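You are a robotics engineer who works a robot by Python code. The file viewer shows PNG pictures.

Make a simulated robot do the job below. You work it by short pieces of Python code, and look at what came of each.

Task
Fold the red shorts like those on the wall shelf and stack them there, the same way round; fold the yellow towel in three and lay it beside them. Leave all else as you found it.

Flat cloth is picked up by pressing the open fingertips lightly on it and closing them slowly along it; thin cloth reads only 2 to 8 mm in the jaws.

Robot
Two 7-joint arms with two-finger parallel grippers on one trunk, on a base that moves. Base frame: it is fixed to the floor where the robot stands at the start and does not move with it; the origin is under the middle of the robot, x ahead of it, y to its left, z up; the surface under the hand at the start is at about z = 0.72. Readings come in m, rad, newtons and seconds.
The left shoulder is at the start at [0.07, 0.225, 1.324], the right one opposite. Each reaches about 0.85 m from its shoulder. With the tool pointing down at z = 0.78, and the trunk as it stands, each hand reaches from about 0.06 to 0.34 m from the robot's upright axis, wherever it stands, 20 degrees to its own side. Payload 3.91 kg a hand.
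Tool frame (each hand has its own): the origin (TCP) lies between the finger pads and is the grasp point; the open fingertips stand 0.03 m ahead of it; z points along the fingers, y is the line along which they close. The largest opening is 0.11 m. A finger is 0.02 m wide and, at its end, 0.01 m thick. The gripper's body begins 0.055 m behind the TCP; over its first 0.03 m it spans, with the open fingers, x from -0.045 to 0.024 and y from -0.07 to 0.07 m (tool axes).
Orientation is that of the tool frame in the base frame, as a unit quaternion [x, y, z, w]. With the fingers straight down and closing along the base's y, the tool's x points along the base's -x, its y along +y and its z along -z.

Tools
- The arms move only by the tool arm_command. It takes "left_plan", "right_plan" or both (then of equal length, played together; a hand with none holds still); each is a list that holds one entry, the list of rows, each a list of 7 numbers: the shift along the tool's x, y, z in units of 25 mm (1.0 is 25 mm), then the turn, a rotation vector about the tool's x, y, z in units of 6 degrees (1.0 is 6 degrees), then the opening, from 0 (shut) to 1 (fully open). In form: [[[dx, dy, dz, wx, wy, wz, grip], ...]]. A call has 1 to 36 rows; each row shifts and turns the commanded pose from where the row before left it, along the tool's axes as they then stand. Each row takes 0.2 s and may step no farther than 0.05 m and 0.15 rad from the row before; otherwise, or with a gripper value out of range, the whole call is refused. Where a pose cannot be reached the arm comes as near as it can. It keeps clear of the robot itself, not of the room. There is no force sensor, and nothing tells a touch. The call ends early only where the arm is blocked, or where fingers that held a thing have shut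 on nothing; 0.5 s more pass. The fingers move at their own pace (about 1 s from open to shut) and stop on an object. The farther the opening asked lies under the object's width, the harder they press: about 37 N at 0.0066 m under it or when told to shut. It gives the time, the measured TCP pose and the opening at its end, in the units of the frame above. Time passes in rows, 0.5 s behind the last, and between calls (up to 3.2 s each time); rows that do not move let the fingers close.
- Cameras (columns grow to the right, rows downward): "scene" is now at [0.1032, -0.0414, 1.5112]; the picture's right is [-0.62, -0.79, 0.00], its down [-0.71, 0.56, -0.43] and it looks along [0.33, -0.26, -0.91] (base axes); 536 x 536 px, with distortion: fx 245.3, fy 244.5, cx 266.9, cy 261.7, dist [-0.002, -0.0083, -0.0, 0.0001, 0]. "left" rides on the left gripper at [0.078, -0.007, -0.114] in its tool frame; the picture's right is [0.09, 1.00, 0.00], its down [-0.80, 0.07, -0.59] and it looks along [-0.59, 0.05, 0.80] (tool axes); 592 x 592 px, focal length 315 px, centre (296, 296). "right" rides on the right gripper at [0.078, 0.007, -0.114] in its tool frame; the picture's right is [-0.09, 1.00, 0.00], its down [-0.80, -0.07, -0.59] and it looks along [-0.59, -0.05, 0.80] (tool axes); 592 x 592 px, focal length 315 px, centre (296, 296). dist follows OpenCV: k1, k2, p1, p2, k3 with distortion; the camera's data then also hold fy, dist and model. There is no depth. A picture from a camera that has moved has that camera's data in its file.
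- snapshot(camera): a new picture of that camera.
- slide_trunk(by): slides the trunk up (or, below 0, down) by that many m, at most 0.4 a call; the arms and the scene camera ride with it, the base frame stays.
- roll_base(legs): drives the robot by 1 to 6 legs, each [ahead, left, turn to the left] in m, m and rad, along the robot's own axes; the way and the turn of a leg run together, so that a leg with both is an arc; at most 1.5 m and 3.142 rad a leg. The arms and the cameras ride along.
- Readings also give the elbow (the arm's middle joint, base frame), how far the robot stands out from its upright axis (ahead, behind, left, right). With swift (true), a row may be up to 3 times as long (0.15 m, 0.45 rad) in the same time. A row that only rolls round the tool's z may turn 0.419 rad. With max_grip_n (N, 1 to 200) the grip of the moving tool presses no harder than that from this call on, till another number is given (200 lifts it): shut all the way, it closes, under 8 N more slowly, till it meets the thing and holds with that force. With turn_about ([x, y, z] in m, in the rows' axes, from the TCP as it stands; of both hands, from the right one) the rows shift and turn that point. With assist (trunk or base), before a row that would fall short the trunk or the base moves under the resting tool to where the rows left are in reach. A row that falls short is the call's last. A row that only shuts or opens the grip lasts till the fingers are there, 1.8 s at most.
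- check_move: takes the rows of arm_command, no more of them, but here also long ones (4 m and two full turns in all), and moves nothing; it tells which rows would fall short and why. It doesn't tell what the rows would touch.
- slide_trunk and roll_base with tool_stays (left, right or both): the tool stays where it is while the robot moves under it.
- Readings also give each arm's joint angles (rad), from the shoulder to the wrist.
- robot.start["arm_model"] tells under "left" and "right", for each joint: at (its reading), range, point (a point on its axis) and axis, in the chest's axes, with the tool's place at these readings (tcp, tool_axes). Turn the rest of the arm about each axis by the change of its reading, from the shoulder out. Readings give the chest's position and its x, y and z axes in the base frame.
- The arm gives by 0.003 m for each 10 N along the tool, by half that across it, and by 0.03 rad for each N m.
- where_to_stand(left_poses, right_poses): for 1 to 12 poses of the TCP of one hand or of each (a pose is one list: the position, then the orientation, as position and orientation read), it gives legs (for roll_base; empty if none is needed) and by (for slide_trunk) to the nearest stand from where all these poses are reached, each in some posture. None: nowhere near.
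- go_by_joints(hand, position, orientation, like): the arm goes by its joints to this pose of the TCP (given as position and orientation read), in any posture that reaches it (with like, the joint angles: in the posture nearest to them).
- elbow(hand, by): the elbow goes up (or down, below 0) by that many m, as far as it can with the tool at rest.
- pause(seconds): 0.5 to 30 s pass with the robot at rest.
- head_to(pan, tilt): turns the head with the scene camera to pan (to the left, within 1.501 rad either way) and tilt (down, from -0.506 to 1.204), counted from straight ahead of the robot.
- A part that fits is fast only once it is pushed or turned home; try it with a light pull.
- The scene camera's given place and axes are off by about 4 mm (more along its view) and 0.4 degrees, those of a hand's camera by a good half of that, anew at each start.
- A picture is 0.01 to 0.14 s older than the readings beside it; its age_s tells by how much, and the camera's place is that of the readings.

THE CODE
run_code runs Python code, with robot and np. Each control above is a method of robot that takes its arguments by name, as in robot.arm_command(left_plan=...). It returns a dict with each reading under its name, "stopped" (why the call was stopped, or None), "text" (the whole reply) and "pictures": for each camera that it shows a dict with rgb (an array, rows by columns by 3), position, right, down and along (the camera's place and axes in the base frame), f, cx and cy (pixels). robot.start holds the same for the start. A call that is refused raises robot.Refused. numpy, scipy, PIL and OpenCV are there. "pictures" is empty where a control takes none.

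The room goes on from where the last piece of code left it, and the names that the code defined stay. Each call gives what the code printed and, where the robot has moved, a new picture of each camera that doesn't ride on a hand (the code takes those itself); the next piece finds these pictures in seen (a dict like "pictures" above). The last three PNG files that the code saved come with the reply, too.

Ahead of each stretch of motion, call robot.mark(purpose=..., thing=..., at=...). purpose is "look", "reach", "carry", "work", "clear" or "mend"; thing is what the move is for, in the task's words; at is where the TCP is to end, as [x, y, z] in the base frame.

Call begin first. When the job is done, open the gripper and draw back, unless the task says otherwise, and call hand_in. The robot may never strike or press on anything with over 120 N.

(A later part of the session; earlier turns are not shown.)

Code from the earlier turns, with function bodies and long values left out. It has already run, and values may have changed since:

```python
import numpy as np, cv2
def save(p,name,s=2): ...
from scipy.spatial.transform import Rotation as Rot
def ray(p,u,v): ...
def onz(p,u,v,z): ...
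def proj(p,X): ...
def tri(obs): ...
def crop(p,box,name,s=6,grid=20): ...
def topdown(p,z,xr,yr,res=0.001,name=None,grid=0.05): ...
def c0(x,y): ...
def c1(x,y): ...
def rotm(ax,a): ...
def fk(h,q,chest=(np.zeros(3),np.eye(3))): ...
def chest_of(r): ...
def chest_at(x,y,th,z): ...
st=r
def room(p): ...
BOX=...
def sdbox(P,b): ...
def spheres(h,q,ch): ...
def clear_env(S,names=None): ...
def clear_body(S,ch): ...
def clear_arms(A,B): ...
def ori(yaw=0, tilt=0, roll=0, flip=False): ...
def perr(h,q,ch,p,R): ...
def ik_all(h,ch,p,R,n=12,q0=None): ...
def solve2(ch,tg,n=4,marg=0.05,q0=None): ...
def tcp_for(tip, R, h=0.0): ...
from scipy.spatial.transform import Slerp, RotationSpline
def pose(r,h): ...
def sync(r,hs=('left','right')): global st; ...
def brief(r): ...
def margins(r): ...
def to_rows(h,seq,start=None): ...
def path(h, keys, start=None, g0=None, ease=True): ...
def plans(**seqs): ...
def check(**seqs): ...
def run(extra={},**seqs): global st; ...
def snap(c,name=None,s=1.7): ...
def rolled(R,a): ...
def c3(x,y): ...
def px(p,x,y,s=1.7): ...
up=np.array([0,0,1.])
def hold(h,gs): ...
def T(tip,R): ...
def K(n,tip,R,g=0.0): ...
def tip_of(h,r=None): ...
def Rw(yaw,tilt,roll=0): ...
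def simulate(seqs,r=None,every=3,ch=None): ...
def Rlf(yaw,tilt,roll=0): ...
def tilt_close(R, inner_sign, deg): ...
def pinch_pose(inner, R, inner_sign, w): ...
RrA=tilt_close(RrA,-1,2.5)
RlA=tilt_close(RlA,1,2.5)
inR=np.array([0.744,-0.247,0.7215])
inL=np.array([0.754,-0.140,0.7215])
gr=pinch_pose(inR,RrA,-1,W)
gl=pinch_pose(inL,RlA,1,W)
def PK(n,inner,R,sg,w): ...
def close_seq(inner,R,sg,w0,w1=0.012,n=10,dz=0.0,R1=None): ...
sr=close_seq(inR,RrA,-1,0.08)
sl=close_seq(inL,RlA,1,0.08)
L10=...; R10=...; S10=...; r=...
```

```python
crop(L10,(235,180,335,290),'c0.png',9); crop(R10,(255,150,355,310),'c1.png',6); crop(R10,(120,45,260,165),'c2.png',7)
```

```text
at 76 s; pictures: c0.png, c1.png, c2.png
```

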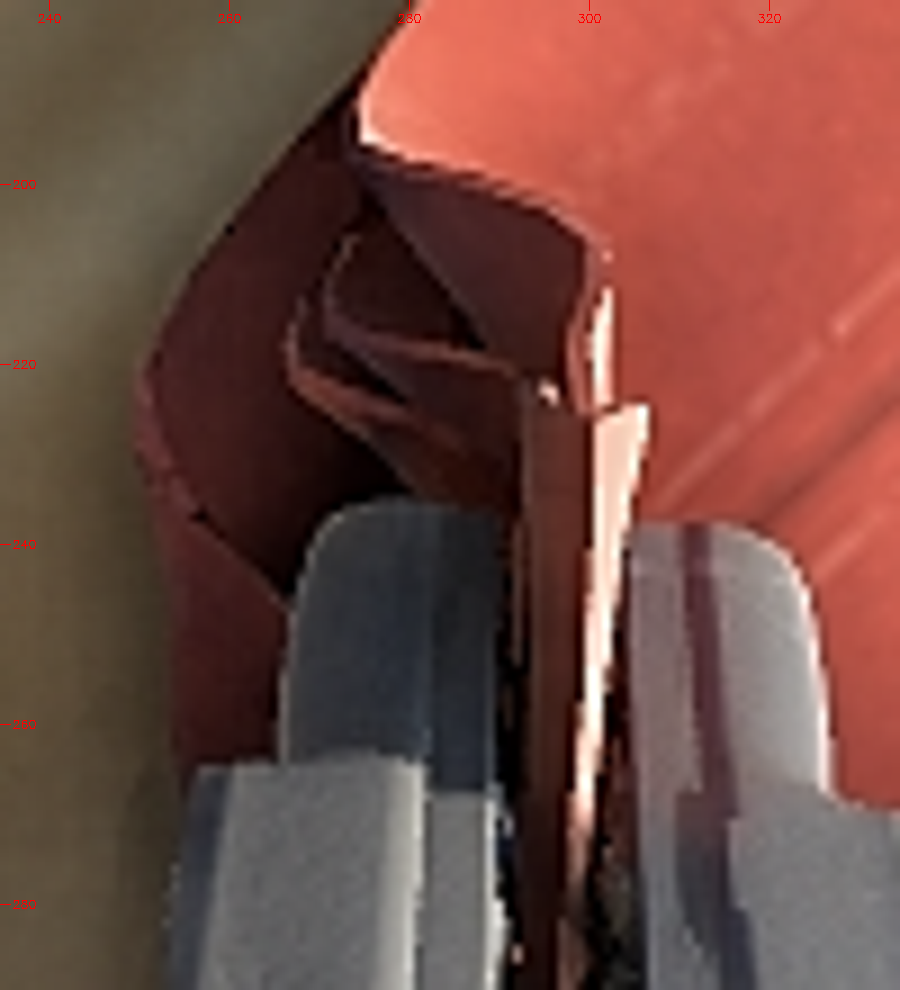

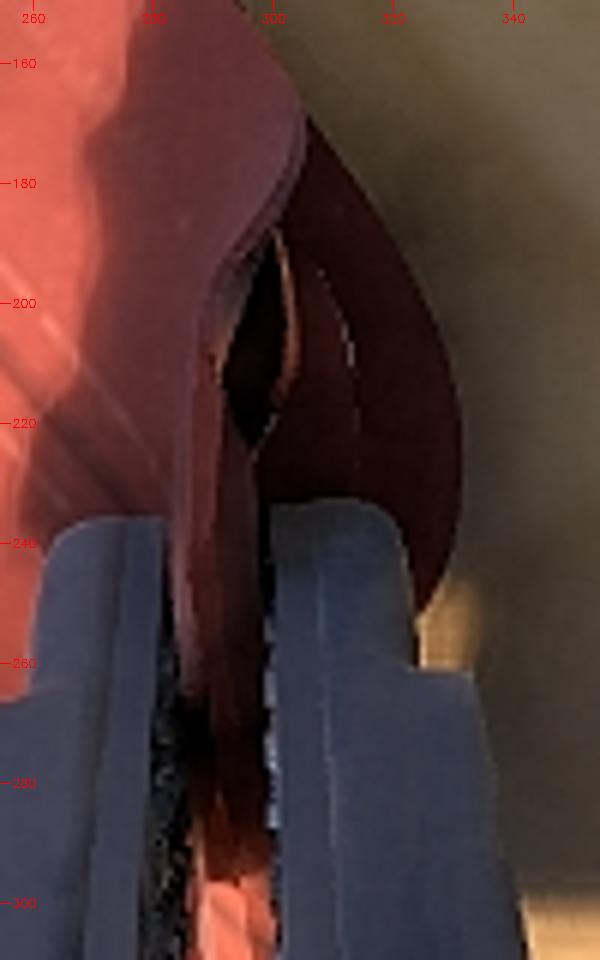

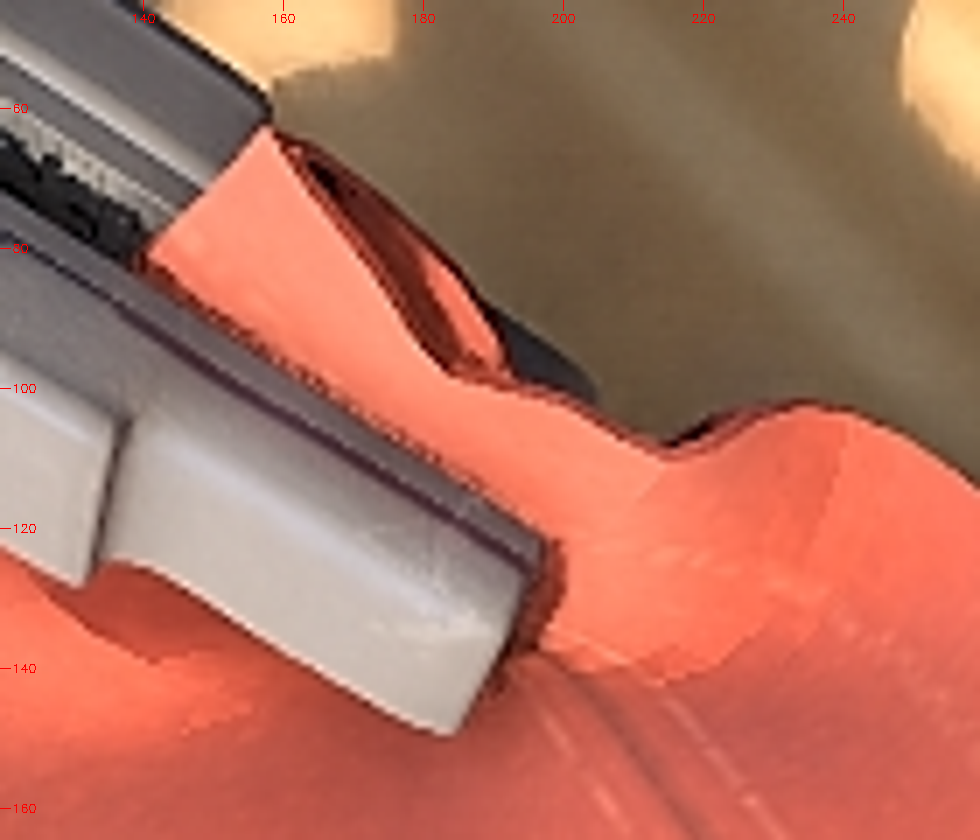

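```python
print('hem',onz(S10,163.5,347.5,0.725),onz(S10,279.5,345,0.723),'crotch',onz(S10,283,277,0.73))
crop(S10,(150,190,310,360),'c0.png',5)
tR,tL=tip_of('right'),tip_of('left'); print(tR,tL)
U=np.array([np.cos(np.radians(-4.6)),np.sin(np.radians(-4.6)),0])
def Rf(h,yaw,tilt,follow):
    s=1 if h=='right' else -1
    return rolled(ori(s*yaw-3,tilt,0,True),-s*follow)
print(Rf('right',70,55,40)[:,1],Rf('left',70,55,40)[:,1])
def f2(h,n,back,z,yaw,tilt,fo,g=0.0):
    t=(tR if h=='right' else tL)-U*back; t=np.array([t[0],t[1],z]); return K(n,t,Rf(h,yaw,tilt,fo),g)
def state(q,ch): return {'left_joint angles':q['left'],'right_joint angles':q['right'],'chest position':ch[0],'chest axes':ch[1].T}
A={h:path(h,[f2(h,4,0.02,0.768,58,55,5),f2(h,10,0.085,0.815,64,60,18)]) for h in('left','right')}
q=simulate(A,every=2); check(**A)
for B in (0.24,0.29):
    d=-U*B; ch=chest_of(st); ch=(ch[0]+d,ch[1]); print('B',B,ch[0])
    C={h:path(h,[f2(h,5,0.085+B+(0.38-B)*0.55,0.795,72,60,35),f2(h,10,0.465,0.755,76,60,50)],start=(A[h][-1][0]+d,A[h][-1][1])) for h in('left','right')}
    simulate(C,r=state(q,ch),every=2)
```

```text
hem [0.3367 0.0567 0.725 ] [ 0.3148 -0.2292  0.723 ] crotch [ 0.5021 -0.2631  0.73  ]
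[ 0.7543 -0.2451  0.7323] [ 0.7643 -0.1438  0.7325]
[0.8492 0.0401 0.5265] [-0.8404  0.1286 -0.5265]
2 l e0.000 {'table': 0.051, 'shelf': 0.05} r e0.000 {'table': 0.051, 'shelf': 0.052} arms 0.142
4 l e0.000 {'table': 0.065, 'shelf': 0.045} r e0.000 {'table': 0.065, 'shelf': 0.049} arms 0.155
6 l e0.000 {'shelf': 0.045} r e0.000 {'shelf': 0.049} arms 0.171
8 l e0.000 {'shelf': 0.043} r e0.000 {'shelf': 0.043, 'rwall': 0.056} arms 0.185
10 l e0.000 {'shelf': 0.038} r e0.000 {'shelf': 0.041, 'rwall': 0.044} arms 0.192
every row is in reach
B 0.24 [-0.1942 -0.1563  1.1529]
2 l e0.000 {} r e0.000 {'rwall': 0.047} arms 0.194
4 l e0.000 {} r e0.000 {'rwall': 0.041} arms 0.198
6 l e0.000 {'table': 0.057} r e0.000 {'table': 0.057, 'rwall': 0.037} arms 0.204
8 l e0.000 {'table': 0.04} r e0.000 {'table': 0.043, 'rwall': 0.037} arms 0.209
10 l e0.000 {'table': 0.03} r e0.000 {'table': 0.035, 'rwall': 0.039} arms 0.213
B 0.29 [-0.2441 -0.1522  1.1529]
2 l e0.000 {} r e0.000 {'rwall': 0.053} arms 0.194
4 l e0.000 {} r e0.000 {'rwall': 0.052} arms 0.198
6 l e0.000 {'table': 0.058} r e0.000 {'table': 0.06, 'rwall': 0.053} arms 0.204
8 l e0.000 {'table': 0.041} r e0.000 {'table': 0.045, 'rwall': 0.057} arms 0.209
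10 l e0.000 {'table': 0.03} r e0.000 {'table': 0.035, 'rwall': 0.06} arms 0.213
at 76 s; pictures: scene, c0.png
```

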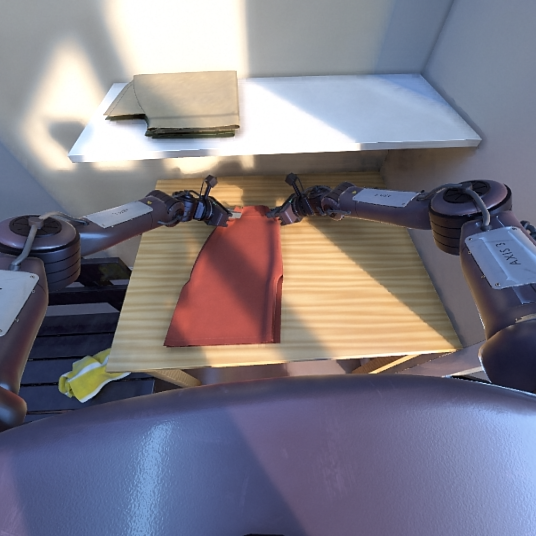

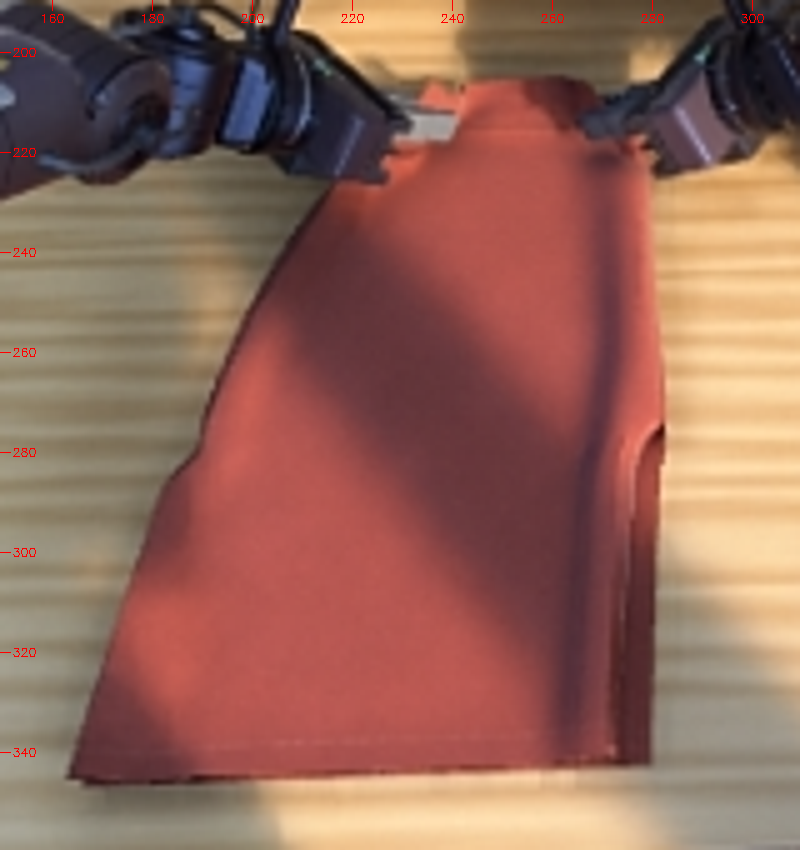

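```python
robot.mark(purpose='work',thing='red shorts',at=[0.57,-0.23,0.83])
r=run(**A); margins(r)
def roll_to(dx,dy,dth=0.0,**kw):
    th=st['robot x, y, heading'][2]; c,s=np.cos(th),np.sin(th)
    r=robot.roll_base(legs=[[float(c*dx+s*dy),float(-s*dx+c*dy),float(dth)]],**kw); sync(r); brief(r); return r
if min(r['left_grip_width'],r['right_grip_width'])>0.002:
    r=roll_to(-0.11,0.012); margins(r)
R11=snap('right','r.png'); L11=snap('left','l.png'); S11=snap('scene'); crop(S11,(150,170,330,350),'c0.png',5)
```

```text
t 78.4 stopped None base [0.0419, -0.1741, -0.002] chest z 1.1523 out [0.66, 0.26, 0.47, 0.5]
  left [ 0.669  -0.115   0.8303] z [ 0.34 -0.8  -0.5 ] y [-0.94 -0.23 -0.27] w 0.0049 q [ 1.51  0.65 -2.14  1.36  0.07  0.39 -2.04] el [0.359, 0.217, 1.126] err [-0.5 -1.9  0.3]
  right [ 0.6567 -0.2603  0.8301] z [ 0.42  0.76 -0.5 ] y [ 0.91 -0.33  0.27] w 0.0062 q [ 1.53  0.74 -2.17  1.48  0.09  0.27 -2.03] el [0.341, -0.591, 1.132] err [-0.3  0.7  0.1]
  clear left {'table': 0.098, 'shelf': 0.038, 'benchback': 0.106}
  clear right {'table': 0.098, 'shelf': 0.041, 'rwall': 0.039}
  arms 0.19
t 80.2 stopped None base [-0.0708, -0.1642, 0.003] chest z 1.1523 out [0.67, 0.26, 0.47, 0.5]
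  left [ 0.5593 -0.1024  0.8297] z [ 0.34 -0.8  -0.5 ] y [-0.94 -0.23 -0.27] w 0.0049 q [ 1.51  0.65 -2.14  1.36  0.07  0.39 -2.04] el [0.248, 0.229, 1.126] err [0. 0. 0.]
  right [ 0.5472 -0.2477  0.8297] z [ 0.42  0.76 -0.5 ] y [ 0.91 -0.32  0.27] w 0.0062 q [ 1.53  0.74 -2.17  1.48  0.09  0.27 -2.03] el [0.232, -0.578, 1.132] err [0. 0. 0.]
  clear left {'table': 0.097, 'shelf': 0.12, 'benchback': 0.123}
  clear right {'table': 0.098, 'shelf': 0.126, 'rwall': 0.046}
  arms 0.191
at 80 s; pictures: scene, r.png, l.png, c0.png
```

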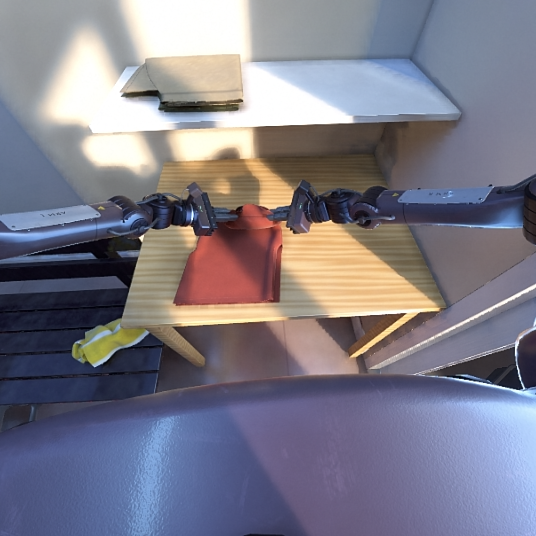

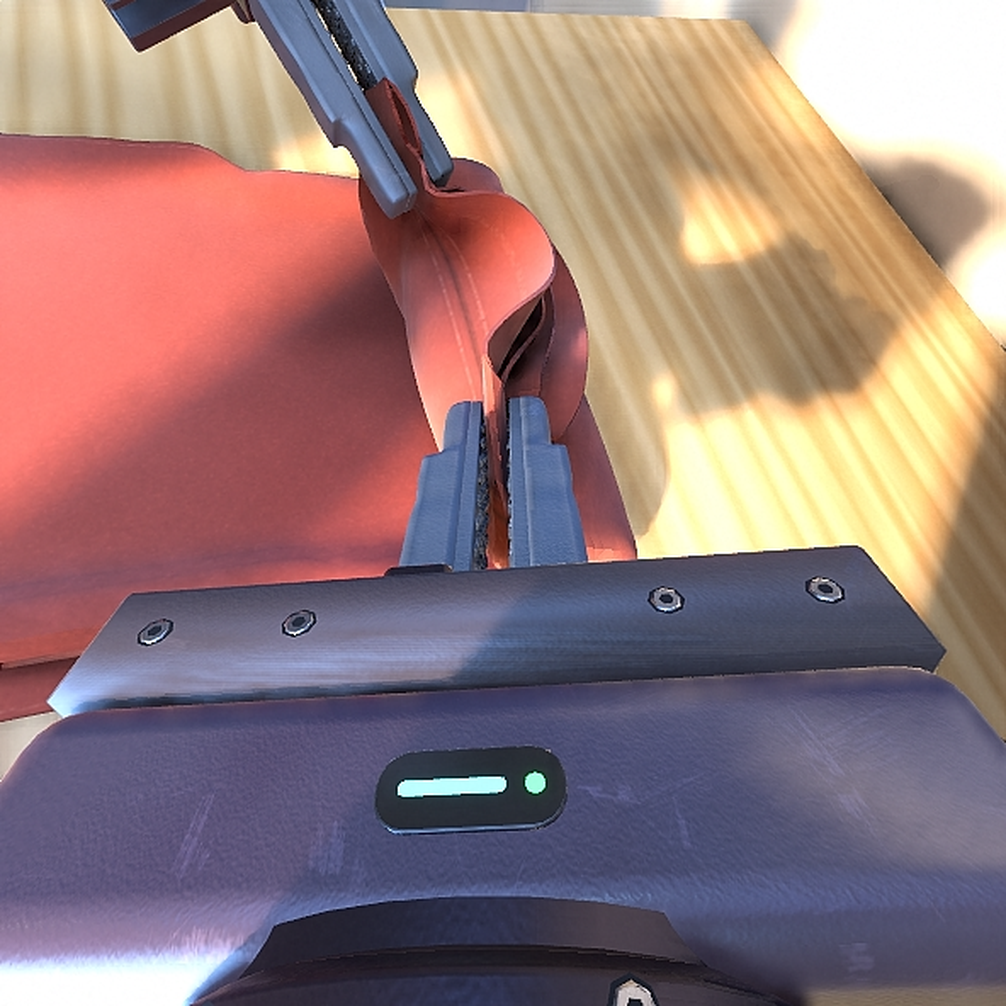

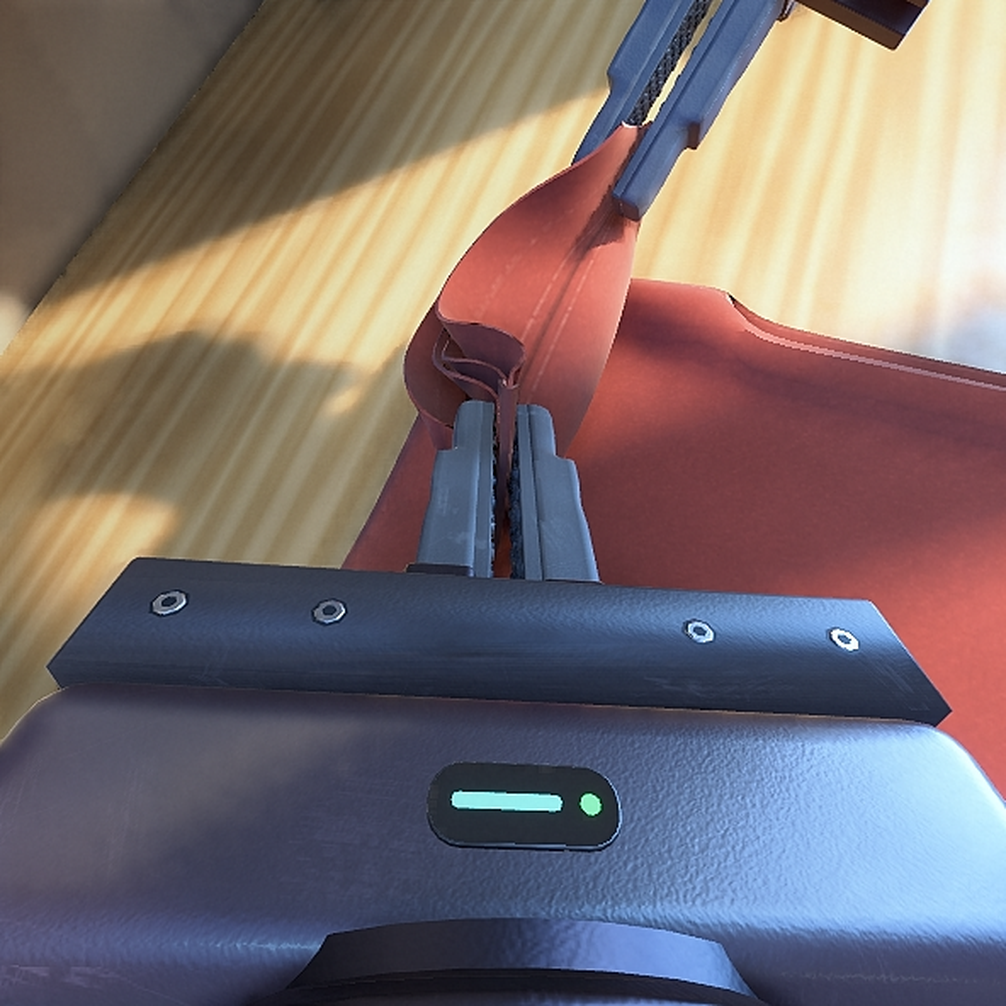

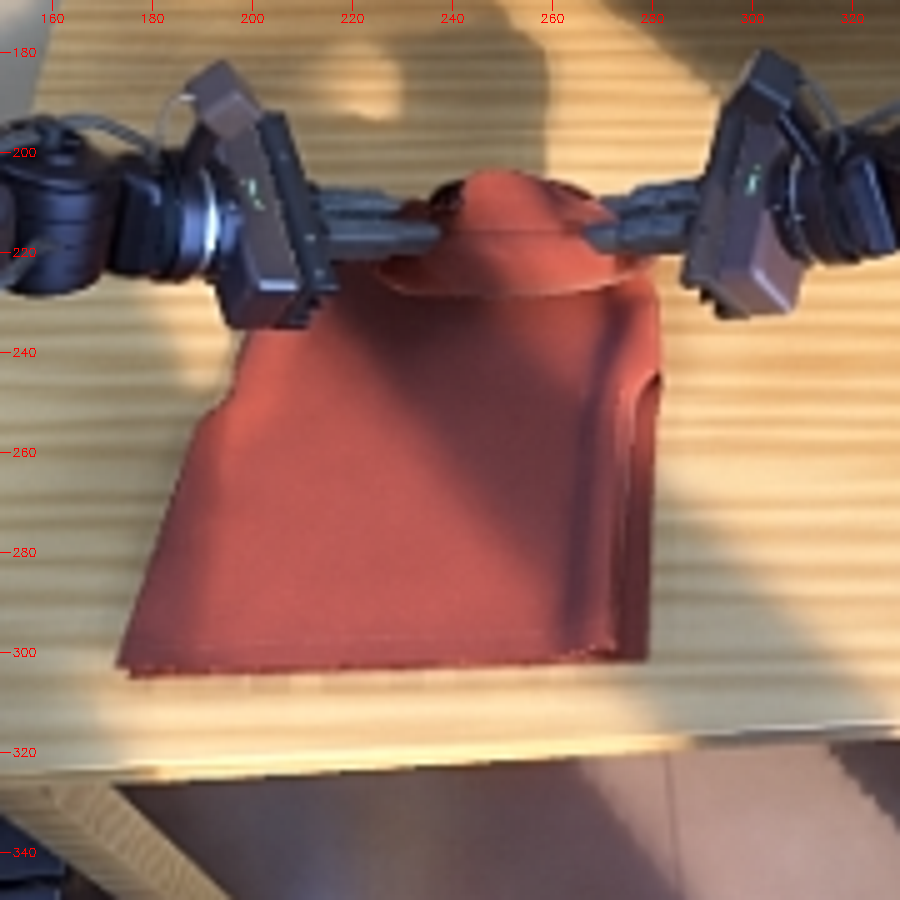

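```python
robot.mark(purpose='work',thing='red shorts',at=[0.41,-0.23,0.9])
r=robot.slide_trunk(by=0.075); sync(r); brief(r)
r=roll_to(-0.135,0.02); margins(r)
R11=snap('right','r.png'); L11=snap('left','l.png'); S11=snap('scene'); crop(S11,(160,150,320,310),'c0.png',6)
print(tip_of('right'),tip_of('left'))
```

```text
t 81.8 stopped None base [-0.0708, -0.1643, 0.003] chest z 1.2278 out [0.67, 0.26, 0.47, 0.5]
  left [ 0.5595 -0.1035  0.9036] z [ 0.34 -0.8  -0.5 ] y [-0.94 -0.23 -0.26] w 0.0049 q [ 1.5   0.64 -2.14  1.36  0.07  0.4  -2.04] el [0.249, 0.228, 1.2] err [0. 0. 0.]
  right [ 0.5474 -0.2475  0.9038] z [ 0.42  0.76 -0.5 ] y [ 0.91 -0.33  0.26] w 0.0062 q [ 1.52  0.74 -2.16  1.48  0.09  0.27 -2.03] el [0.232, -0.579, 1.206] err [0. 0. 0.]
t 83.7 stopped None base [-0.2049, -0.1406, 0.004] chest z 1.2278 out [0.66, 0.26, 0.47, 0.5]
  left [ 0.4234 -0.0829  0.9043] z [ 0.34 -0.8  -0.5 ] y [-0.94 -0.23 -0.26] w 0.0049 q [ 1.5   0.64 -2.14  1.36  0.07  0.4  -2.04] el [0.113, 0.248, 1.201] err [0. 0. 0.]
  right [ 0.4116 -0.227   0.9045] z [ 0.42  0.76 -0.5 ] y [ 0.91 -0.33  0.27] w 0.0062 q [ 1.52  0.74 -2.16  1.48  0.09  0.27 -2.03] el [0.097, -0.558, 1.206] err [0. 0. 0.]
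  clear left {}
  clear right {'rwall': 0.061}
  arms 0.19
[ 0.4242 -0.2042  0.8896] [ 0.4336 -0.1069  0.8894]
at 84 s; pictures: scene, r.png, l.png, c0.png
```

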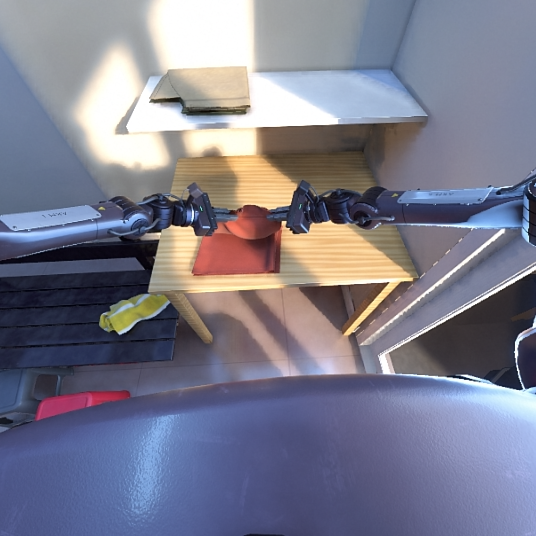

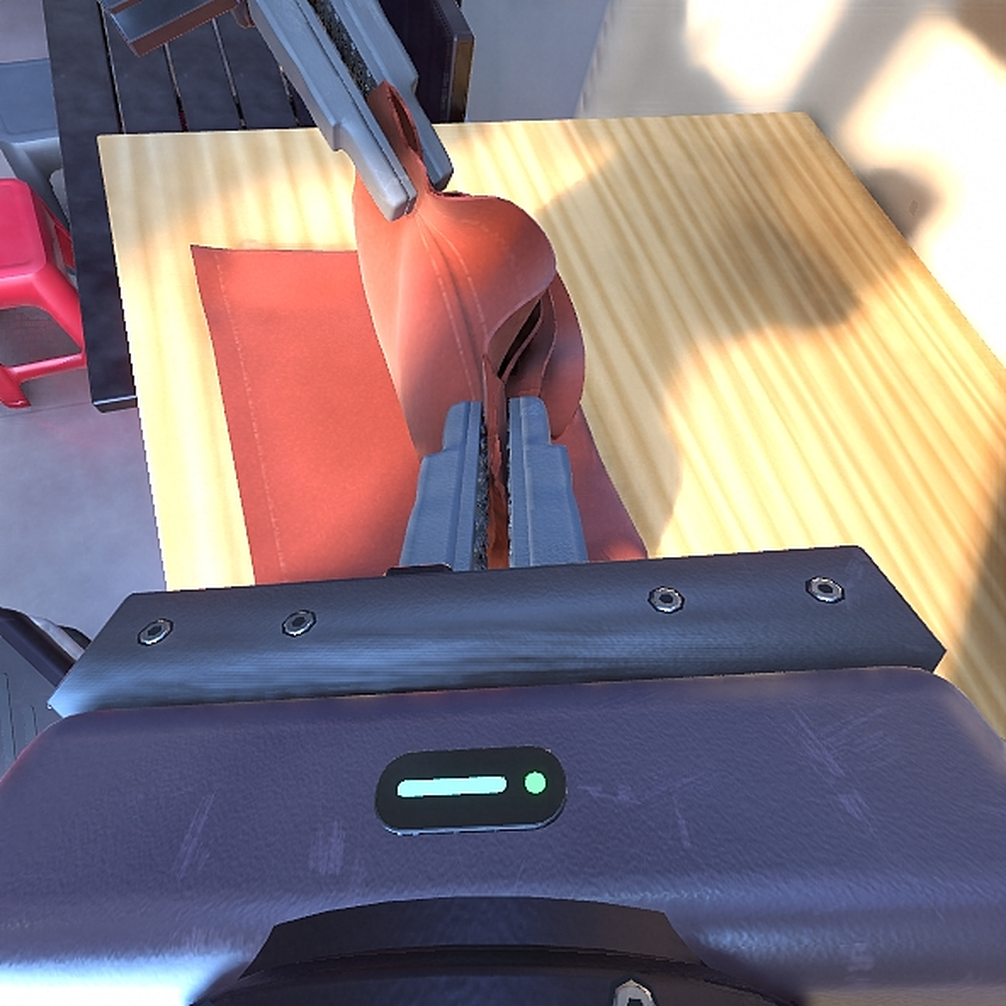

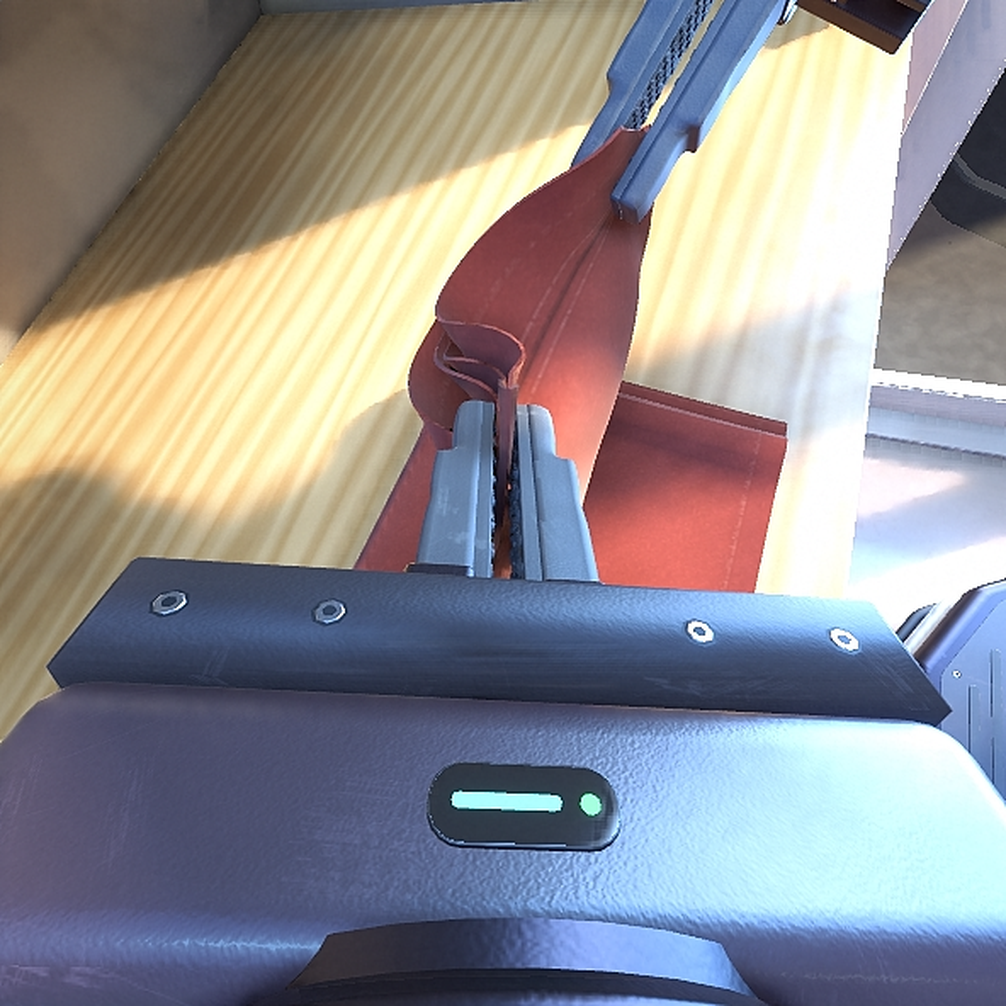

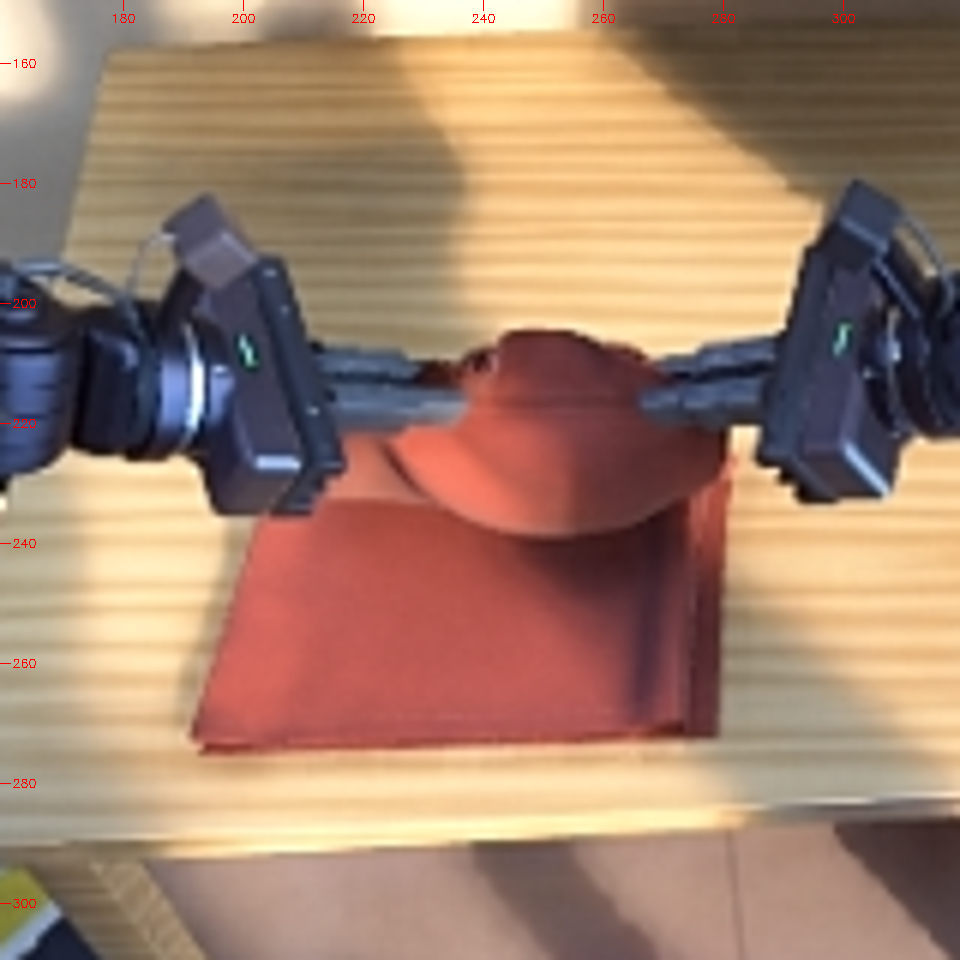

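```python
hl=onz(*px(R11,191,245),0.725); hr=onz(*px(L11,787,422),0.724); print(hl,hr,onz(S11,191.5,272.5,0.725),onz(S11,278.5,272,0.723))
print('stool',tri([px(R11,25,183),(S11,38,403)]),[onz(S11,u,v,0.28) for u,v in[(38,402),(128,391),(135,400)]],[onz(*px(R11,u,v),0.0) for u,v in[(30,405),(0,405)]])
print('bench corner',tri([px(R11,93,402),(S11,172,360)]))
Ud=(hl-hr); ang=np.degrees(np.arctan2(-Ud[0],Ud[1])); print(ang)
U=np.array([np.cos(np.radians(ang)),np.sin(np.radians(ang)),0]); V=np.array([-U[1],U[0],0])
for h in('right','left'): d=tip_of(h)-hr; print(h,d@U,d@V)
print('orig',(tR-np.array([0.3148,-0.2292,0]))@V,(tL-np.array([0.3148,-0.2292,0]))@V)
```

```text
[0.3391 0.068  0.725 ] [ 0.324  -0.2306  0.724 ] [0.3469 0.0561 0.725 ] [ 0.3221 -0.2287  0.723 ]
stool (array([0.0599, 0.8149, 0.232 ]), [0.00036205592495949936, 0.00036205592495964893]) [array([0.0579, 0.777 , 0.28  ]), array([0.0677, 0.4134, 0.28  ]), array([0.0315, 0.3784, 0.28  ])] [array([-0.0774,  0.5349,  0.    ]), array([-0.1241,  0.5476,  0.    ])]
bench corner (array([0.1532, 0.21  , 0.3904]), [0.004655150820919265, 0.00465515082091914])
-2.9011144522845664
right 0.0987455666009562 0.03148751734836665
left 0.10319432743353807 0.1291482798800506
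orig 0.006392187678649389 0.10802100575167005
at 84 s; pictures: none, as the robot has not moved
```

```python
def body_pts(p,R,w=0.0):
    L=[(x,y,z) for x in(-0.045,-0.01,0.024) for y in(-0.07,0,0.07) for z in(-0.055,-0.085,-0.115)]
    L+=[(x,s*(w/2+t),z) for x in(-0.01,0.01) for s in(-1,1) for t,z in((0.01,0.03),(0.017,-0.05))]
    return p+np.array(L)@R.T
def body_clear(seq,box='table'):
    return [round(float(sdbox(room(body_pts(p,R,g*0.11)),BOX[box]).min()),3) for p,R,g in seq]
ang=-4.2; U=np.array([np.cos(np.radians(ang)),np.sin(np.radians(ang)),0]); V=np.array([-U[1],U[0],0])
H0=np.array([0.323,-0.23,0]); vv={'right':0.016,'left':0.118}
def f3(h,n,u,z,yaw,tilt,fo,g=0.0,dv=0.0):
    t=H0+U*u+V*(vv[h]+(dv if h=='left' else -dv))+up*z; return K(n,t,Rf(h,yaw,tilt,fo),g)
C={h:path(h,[f3(h,6,0.025,0.835,70,60,40),f3(h,13,-0.032,0.758,74,58,62)]) for h in('left','right')}
for h in C: print(body_clear(C[h]))
simulate(C,every=2); r=check(**C)
```

```text
[0.148, 0.14, 0.13, 0.118, 0.105, 0.091, 0.076, 0.062, 0.049, 0.038, 0.029, 0.022, 0.016]
[0.148, 0.14, 0.13, 0.118, 0.105, 0.091, 0.076, 0.062, 0.05, 0.04, 0.032, 0.026, 0.021]
2 l e0.000 {} r e0.000 {'rwall': 0.057} arms 0.190
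4 l e0.000 {} r e0.000 {'rwall': 0.051} arms 0.192
6 l e0.000 {} r e0.000 {'rwall': 0.05} arms 0.196
8 l e0.000 {} r e0.000 {'rwall': 0.055} arms 0.198
10 l e0.000 {'table': 0.055} r e0.000 {'table': 0.056, 'rwall': 0.062} arms 0.202
12 l e0.000 {'table': 0.039} r e0.000 {'table': 0.041, 'rwall': 0.069} arms 0.201
13 l e0.000 {'table': 0.032} r e0.000 {'table': 0.035} arms 0.198
every row is in reach
at 84 s; pictures: scene
```

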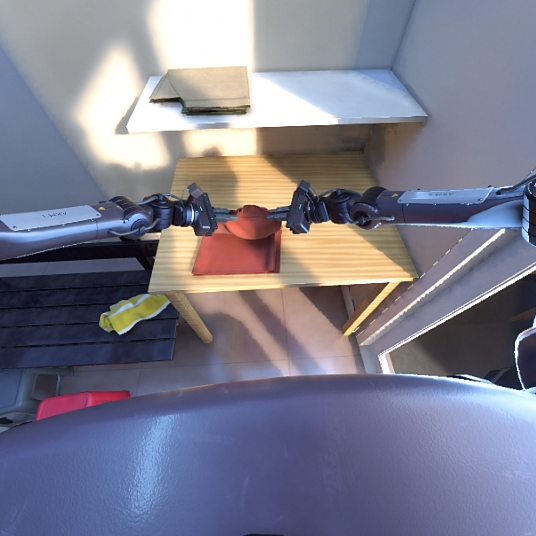

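```python
robot.mark(purpose='work',thing='red shorts',at=list(map(float,C['right'][-1][0])))
r=run(**C); margins(r)
R11=snap('right','r.png'); L11=snap('left','l.png'); S11=snap('scene')
topdown(S11,0.735,(0.18,0.65),(-0.38,0.15),res=0.0006,name='t1.png')
```

```text
t 86.9 stopped None base [-0.2049, -0.1405, 0.004] chest z 1.2285 out [0.54, 0.26, 0.46, 0.49]
  left [ 0.2934 -0.0851  0.7737] z [ 0.19 -0.83 -0.53] y [-0.56  0.35 -0.75] w 0.0049 q [ 1.34  0.6  -2.4   1.42  0.34  0.36 -2.97] el [0.109, 0.24, 1.1561] err [-0.6  0.1 -0.2]
  right [ 0.2842 -0.2352  0.7741] z [ 0.28  0.8  -0.53] y [0.6  0.29 0.75] w 0.0062 q [ 1.32  0.73 -2.38  1.51  0.34  0.29 -3.02] el [0.088, -0.558, 1.158] err [0.2 0.6 0.2]
  clear left {'table': 0.035}
  clear right {'table': 0.039, 'rwall': 0.062}
  arms 0.198
at 87 s; pictures: scene, r.png, l.png, t1.png
```

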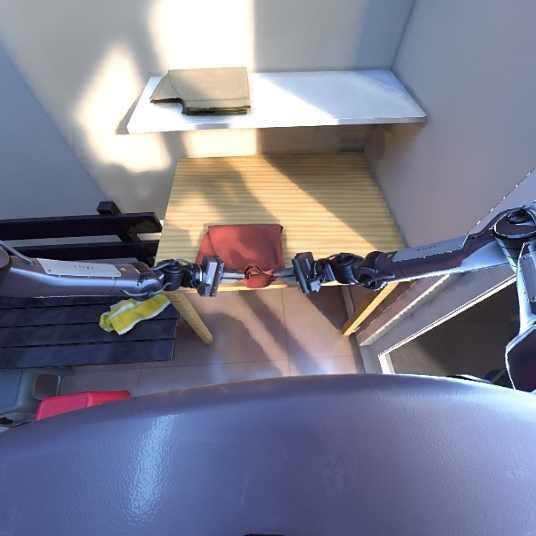

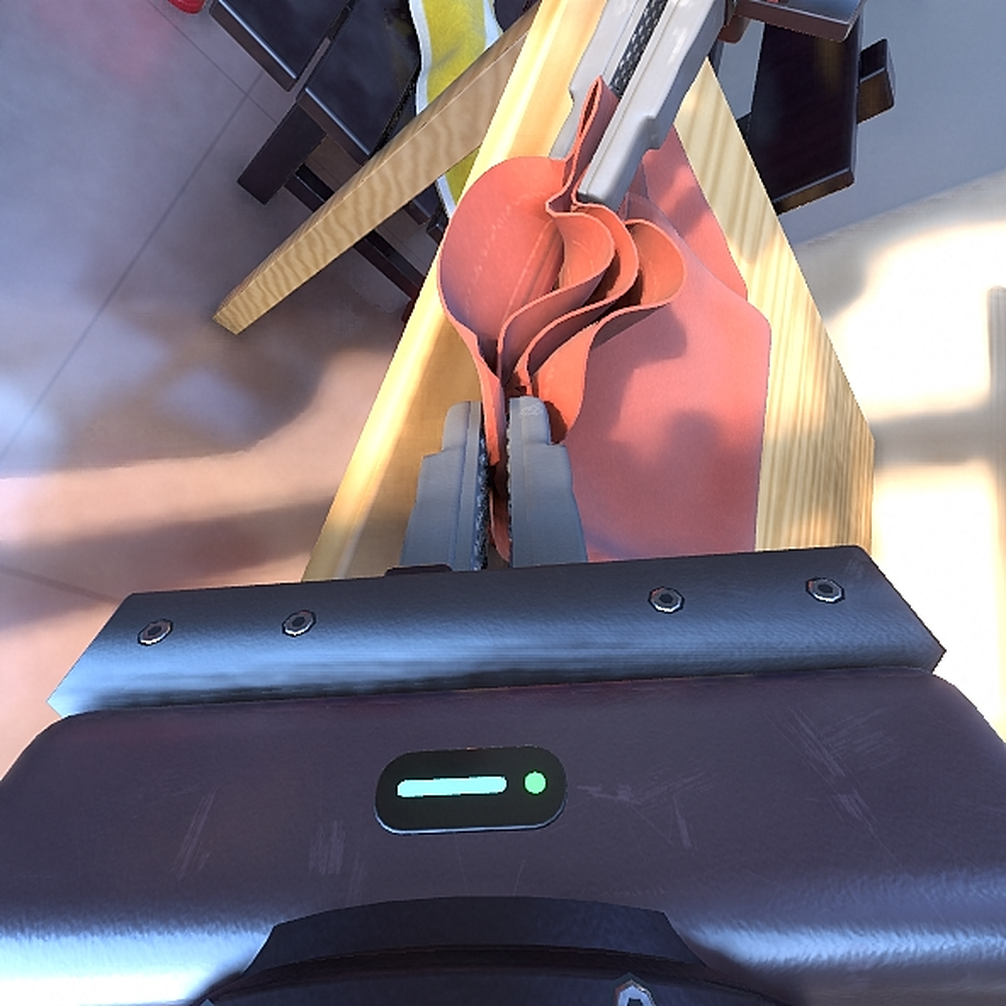

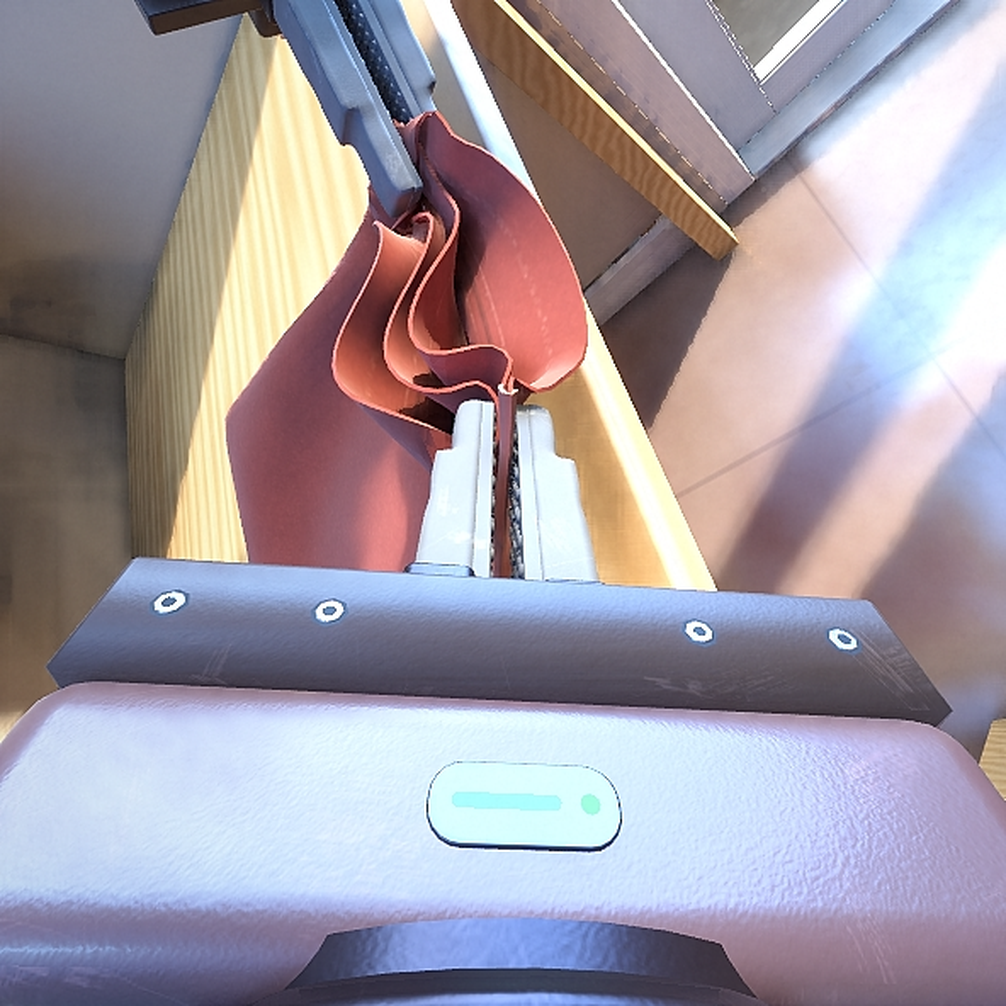

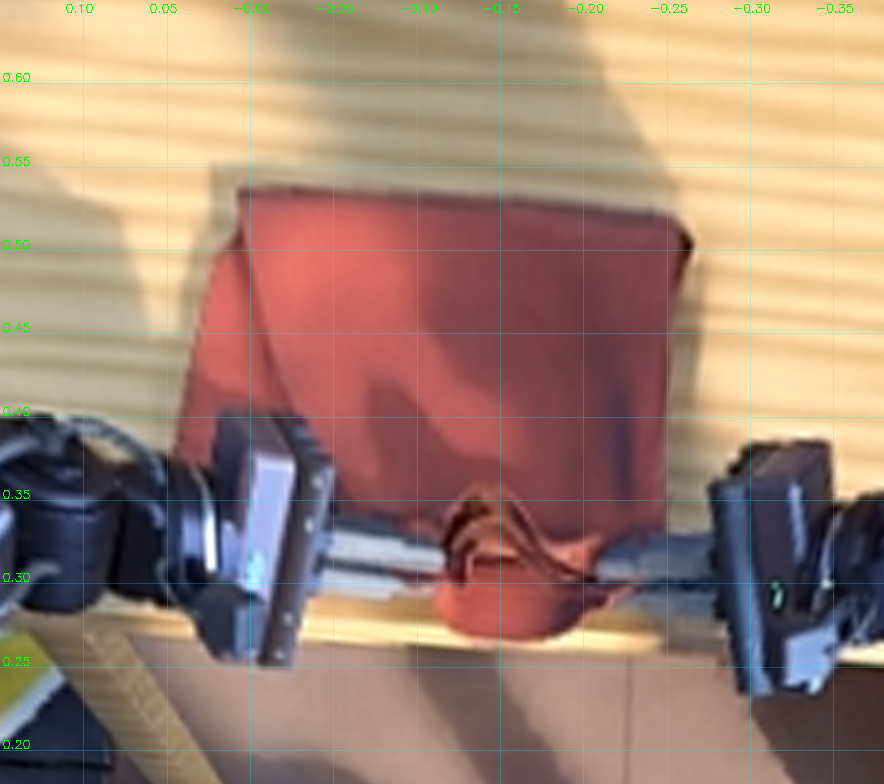

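```python
def Rc(h,tilt,yaw=-4.2): return ori(yaw,tilt,0,True)
D={}
for h in('left','right'):
    s=1 if h=='left' else -1
    D[h]=path(h,[f3(h,2,-0.034,0.757,74,58,62,0.0,0.007),f3(h,5,-0.036,0.758,74,58,62,0.35,0.013),f3(h,9,-0.03,0.775,72,57,58,0.4,0.055),
                 f3(h,14,0.04,0.805,52,55,38,0.7,0.075 if h=='left' else 0.06),
                 K(24,(0.47,0.005,0.80) if h=='left' else (0.455,-0.25,0.80),Rc(h,50,-4.2-s*8),0.8)],ease=False)
    print(body_clear(D[h]))
simulate(D,every=3); r=check(**D)
```

```text
[0.016, 0.017, 0.017, 0.016, 0.012, 0.014, 0.018, 0.023, 0.028, 0.033, 0.039, 0.046, 0.052, 0.054, 0.056, 0.057, 0.059, 0.061, 0.063, 0.066, 0.067, 0.069, 0.071, 0.072]
[0.022, 0.022, 0.021, 0.016, 0.013, 0.014, 0.018, 0.023, 0.028, 0.033, 0.039, 0.046, 0.052, 0.054, 0.056, 0.058, 0.059, 0.061, 0.064, 0.066, 0.068, 0.069, 0.071, 0.072]
3 l e0.000 {'table': 0.033} r e0.000 {'table': 0.036, 'rwall': 0.061} arms 0.216
6 l e0.000 {'table': 0.037} r e0.000 {'table': 0.041, 'rwall': 0.054} arms 0.240
9 l e0.000 {'table': 0.051} r e0.000 {'table': 0.056, 'rwall': 0.033} arms 0.305
12 l e0.000 {} r e0.000 {'rwall': 0.022} arms 0.278
15 l e0.000 {} r e0.000 {'rwall': 0.027} arms 0.257
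18 l e0.000 {} r e0.000 {'rwall': 0.04} arms 0.240
21 l e0.000 {} r e0.000 {'rwall': 0.064} arms 0.179
24 l e0.000 {} r e0.000 {} arms 0.121
every row is in reach
at 87 s; pictures: scene
```

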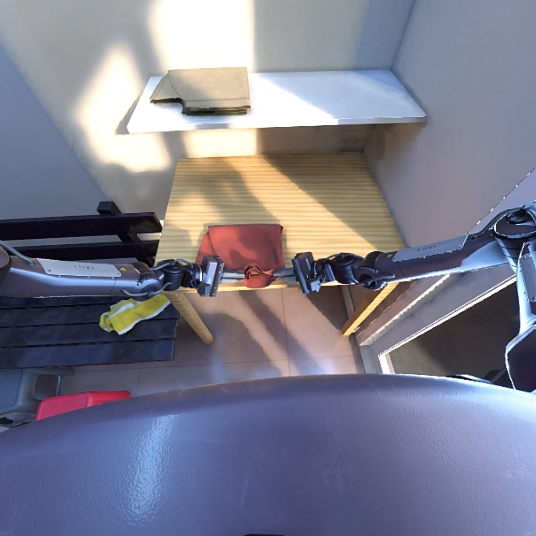

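```python
h='right'
D[h]=path(h,[f3(h,2,-0.034,0.757,74,58,62,0.0,0.007),f3(h,5,-0.036,0.758,74,58,62,0.35,0.013),f3(h,9,-0.026,0.768,74,56,58,0.4,0.046),
             f3(h,14,0.075,0.795,54,54,38,0.7,0.047),K(24,(0.455,-0.25,0.80),Rc(h,50,4),0.8)],ease=False)
print(body_clear(D[h])); simulate(D,every=3); r=check(**D)
if 'every row is in reach' in r['text']:
    robot.mark(purpose='clear',thing='red shorts',at=list(map(float,D['right'][-1][0])))
    r=run(**D); margins(r)
    R12=snap('right','r.png'); L12=snap('left','l.png'); S12=snap('scene')
    topdown(S12,0.735,(0.18,0.65),(-0.38,0.15),res=0.0006,name='t1.png')
```

```text
[0.022, 0.022, 0.021, 0.016, 0.013, 0.014, 0.015, 0.018, 0.021, 0.024, 0.03, 0.036, 0.041, 0.044, 0.047, 0.05, 0.053, 0.056, 0.059, 0.062, 0.065, 0.068, 0.07, 0.072]
3 l e0.000 {'table': 0.033} r e0.000 {'table': 0.036, 'rwall': 0.061} arms 0.216
6 l e0.000 {'table': 0.037} r e0.000 {'table': 0.04, 'rwall': 0.056} arms 0.239
9 l e0.000 {'table': 0.051} r e0.000 {'table': 0.048, 'rwall': 0.044} arms 0.297
12 l e0.000 {} r e0.000 {'table': 0.063, 'rwall': 0.043} arms 0.268
15 l e0.000 {} r e0.000 {'rwall': 0.05} arms 0.248
18 l e0.000 {} r e0.000 {'rwall': 0.056} arms 0.233
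21 l e0.000 {} r e0.000 {} arms 0.175
24 l e0.000 {} r e0.000 {} arms 0.121
every row is in reach
t 92.2 stopped None base [-0.2049, -0.1405, 0.004] chest z 1.2274 out [0.69, 0.26, 0.48, 0.45]
  left [0.4472 0.0106 0.819 ] z [ 0.75 -0.16 -0.64] y [-0.21 -0.98 -0.  ] w 0.0867 q [ 1.19  0.7  -1.82  1.45 -0.15 -0.54 -1.42] el [0.087, 0.26, 1.133] err [-0.3  0.7 -0.3]
  right [ 0.4317 -0.2515  0.8197] z [ 0.76  0.05 -0.64] y [ 0.06 -1.    0.  ] w 0.0883 q [ 1.05  0.6  -1.63  1.48 -0.2  -0.81 -1.41] el [0.089, -0.522, 1.098] err [-0.4  0.1  0.4]
  clear left {'table': 0.111}
  clear right {'table': 0.113, 'rwall': 0.098}
  arms 0.121
at 92 s; pictures: scene, r.png, l.png, t1.png
```

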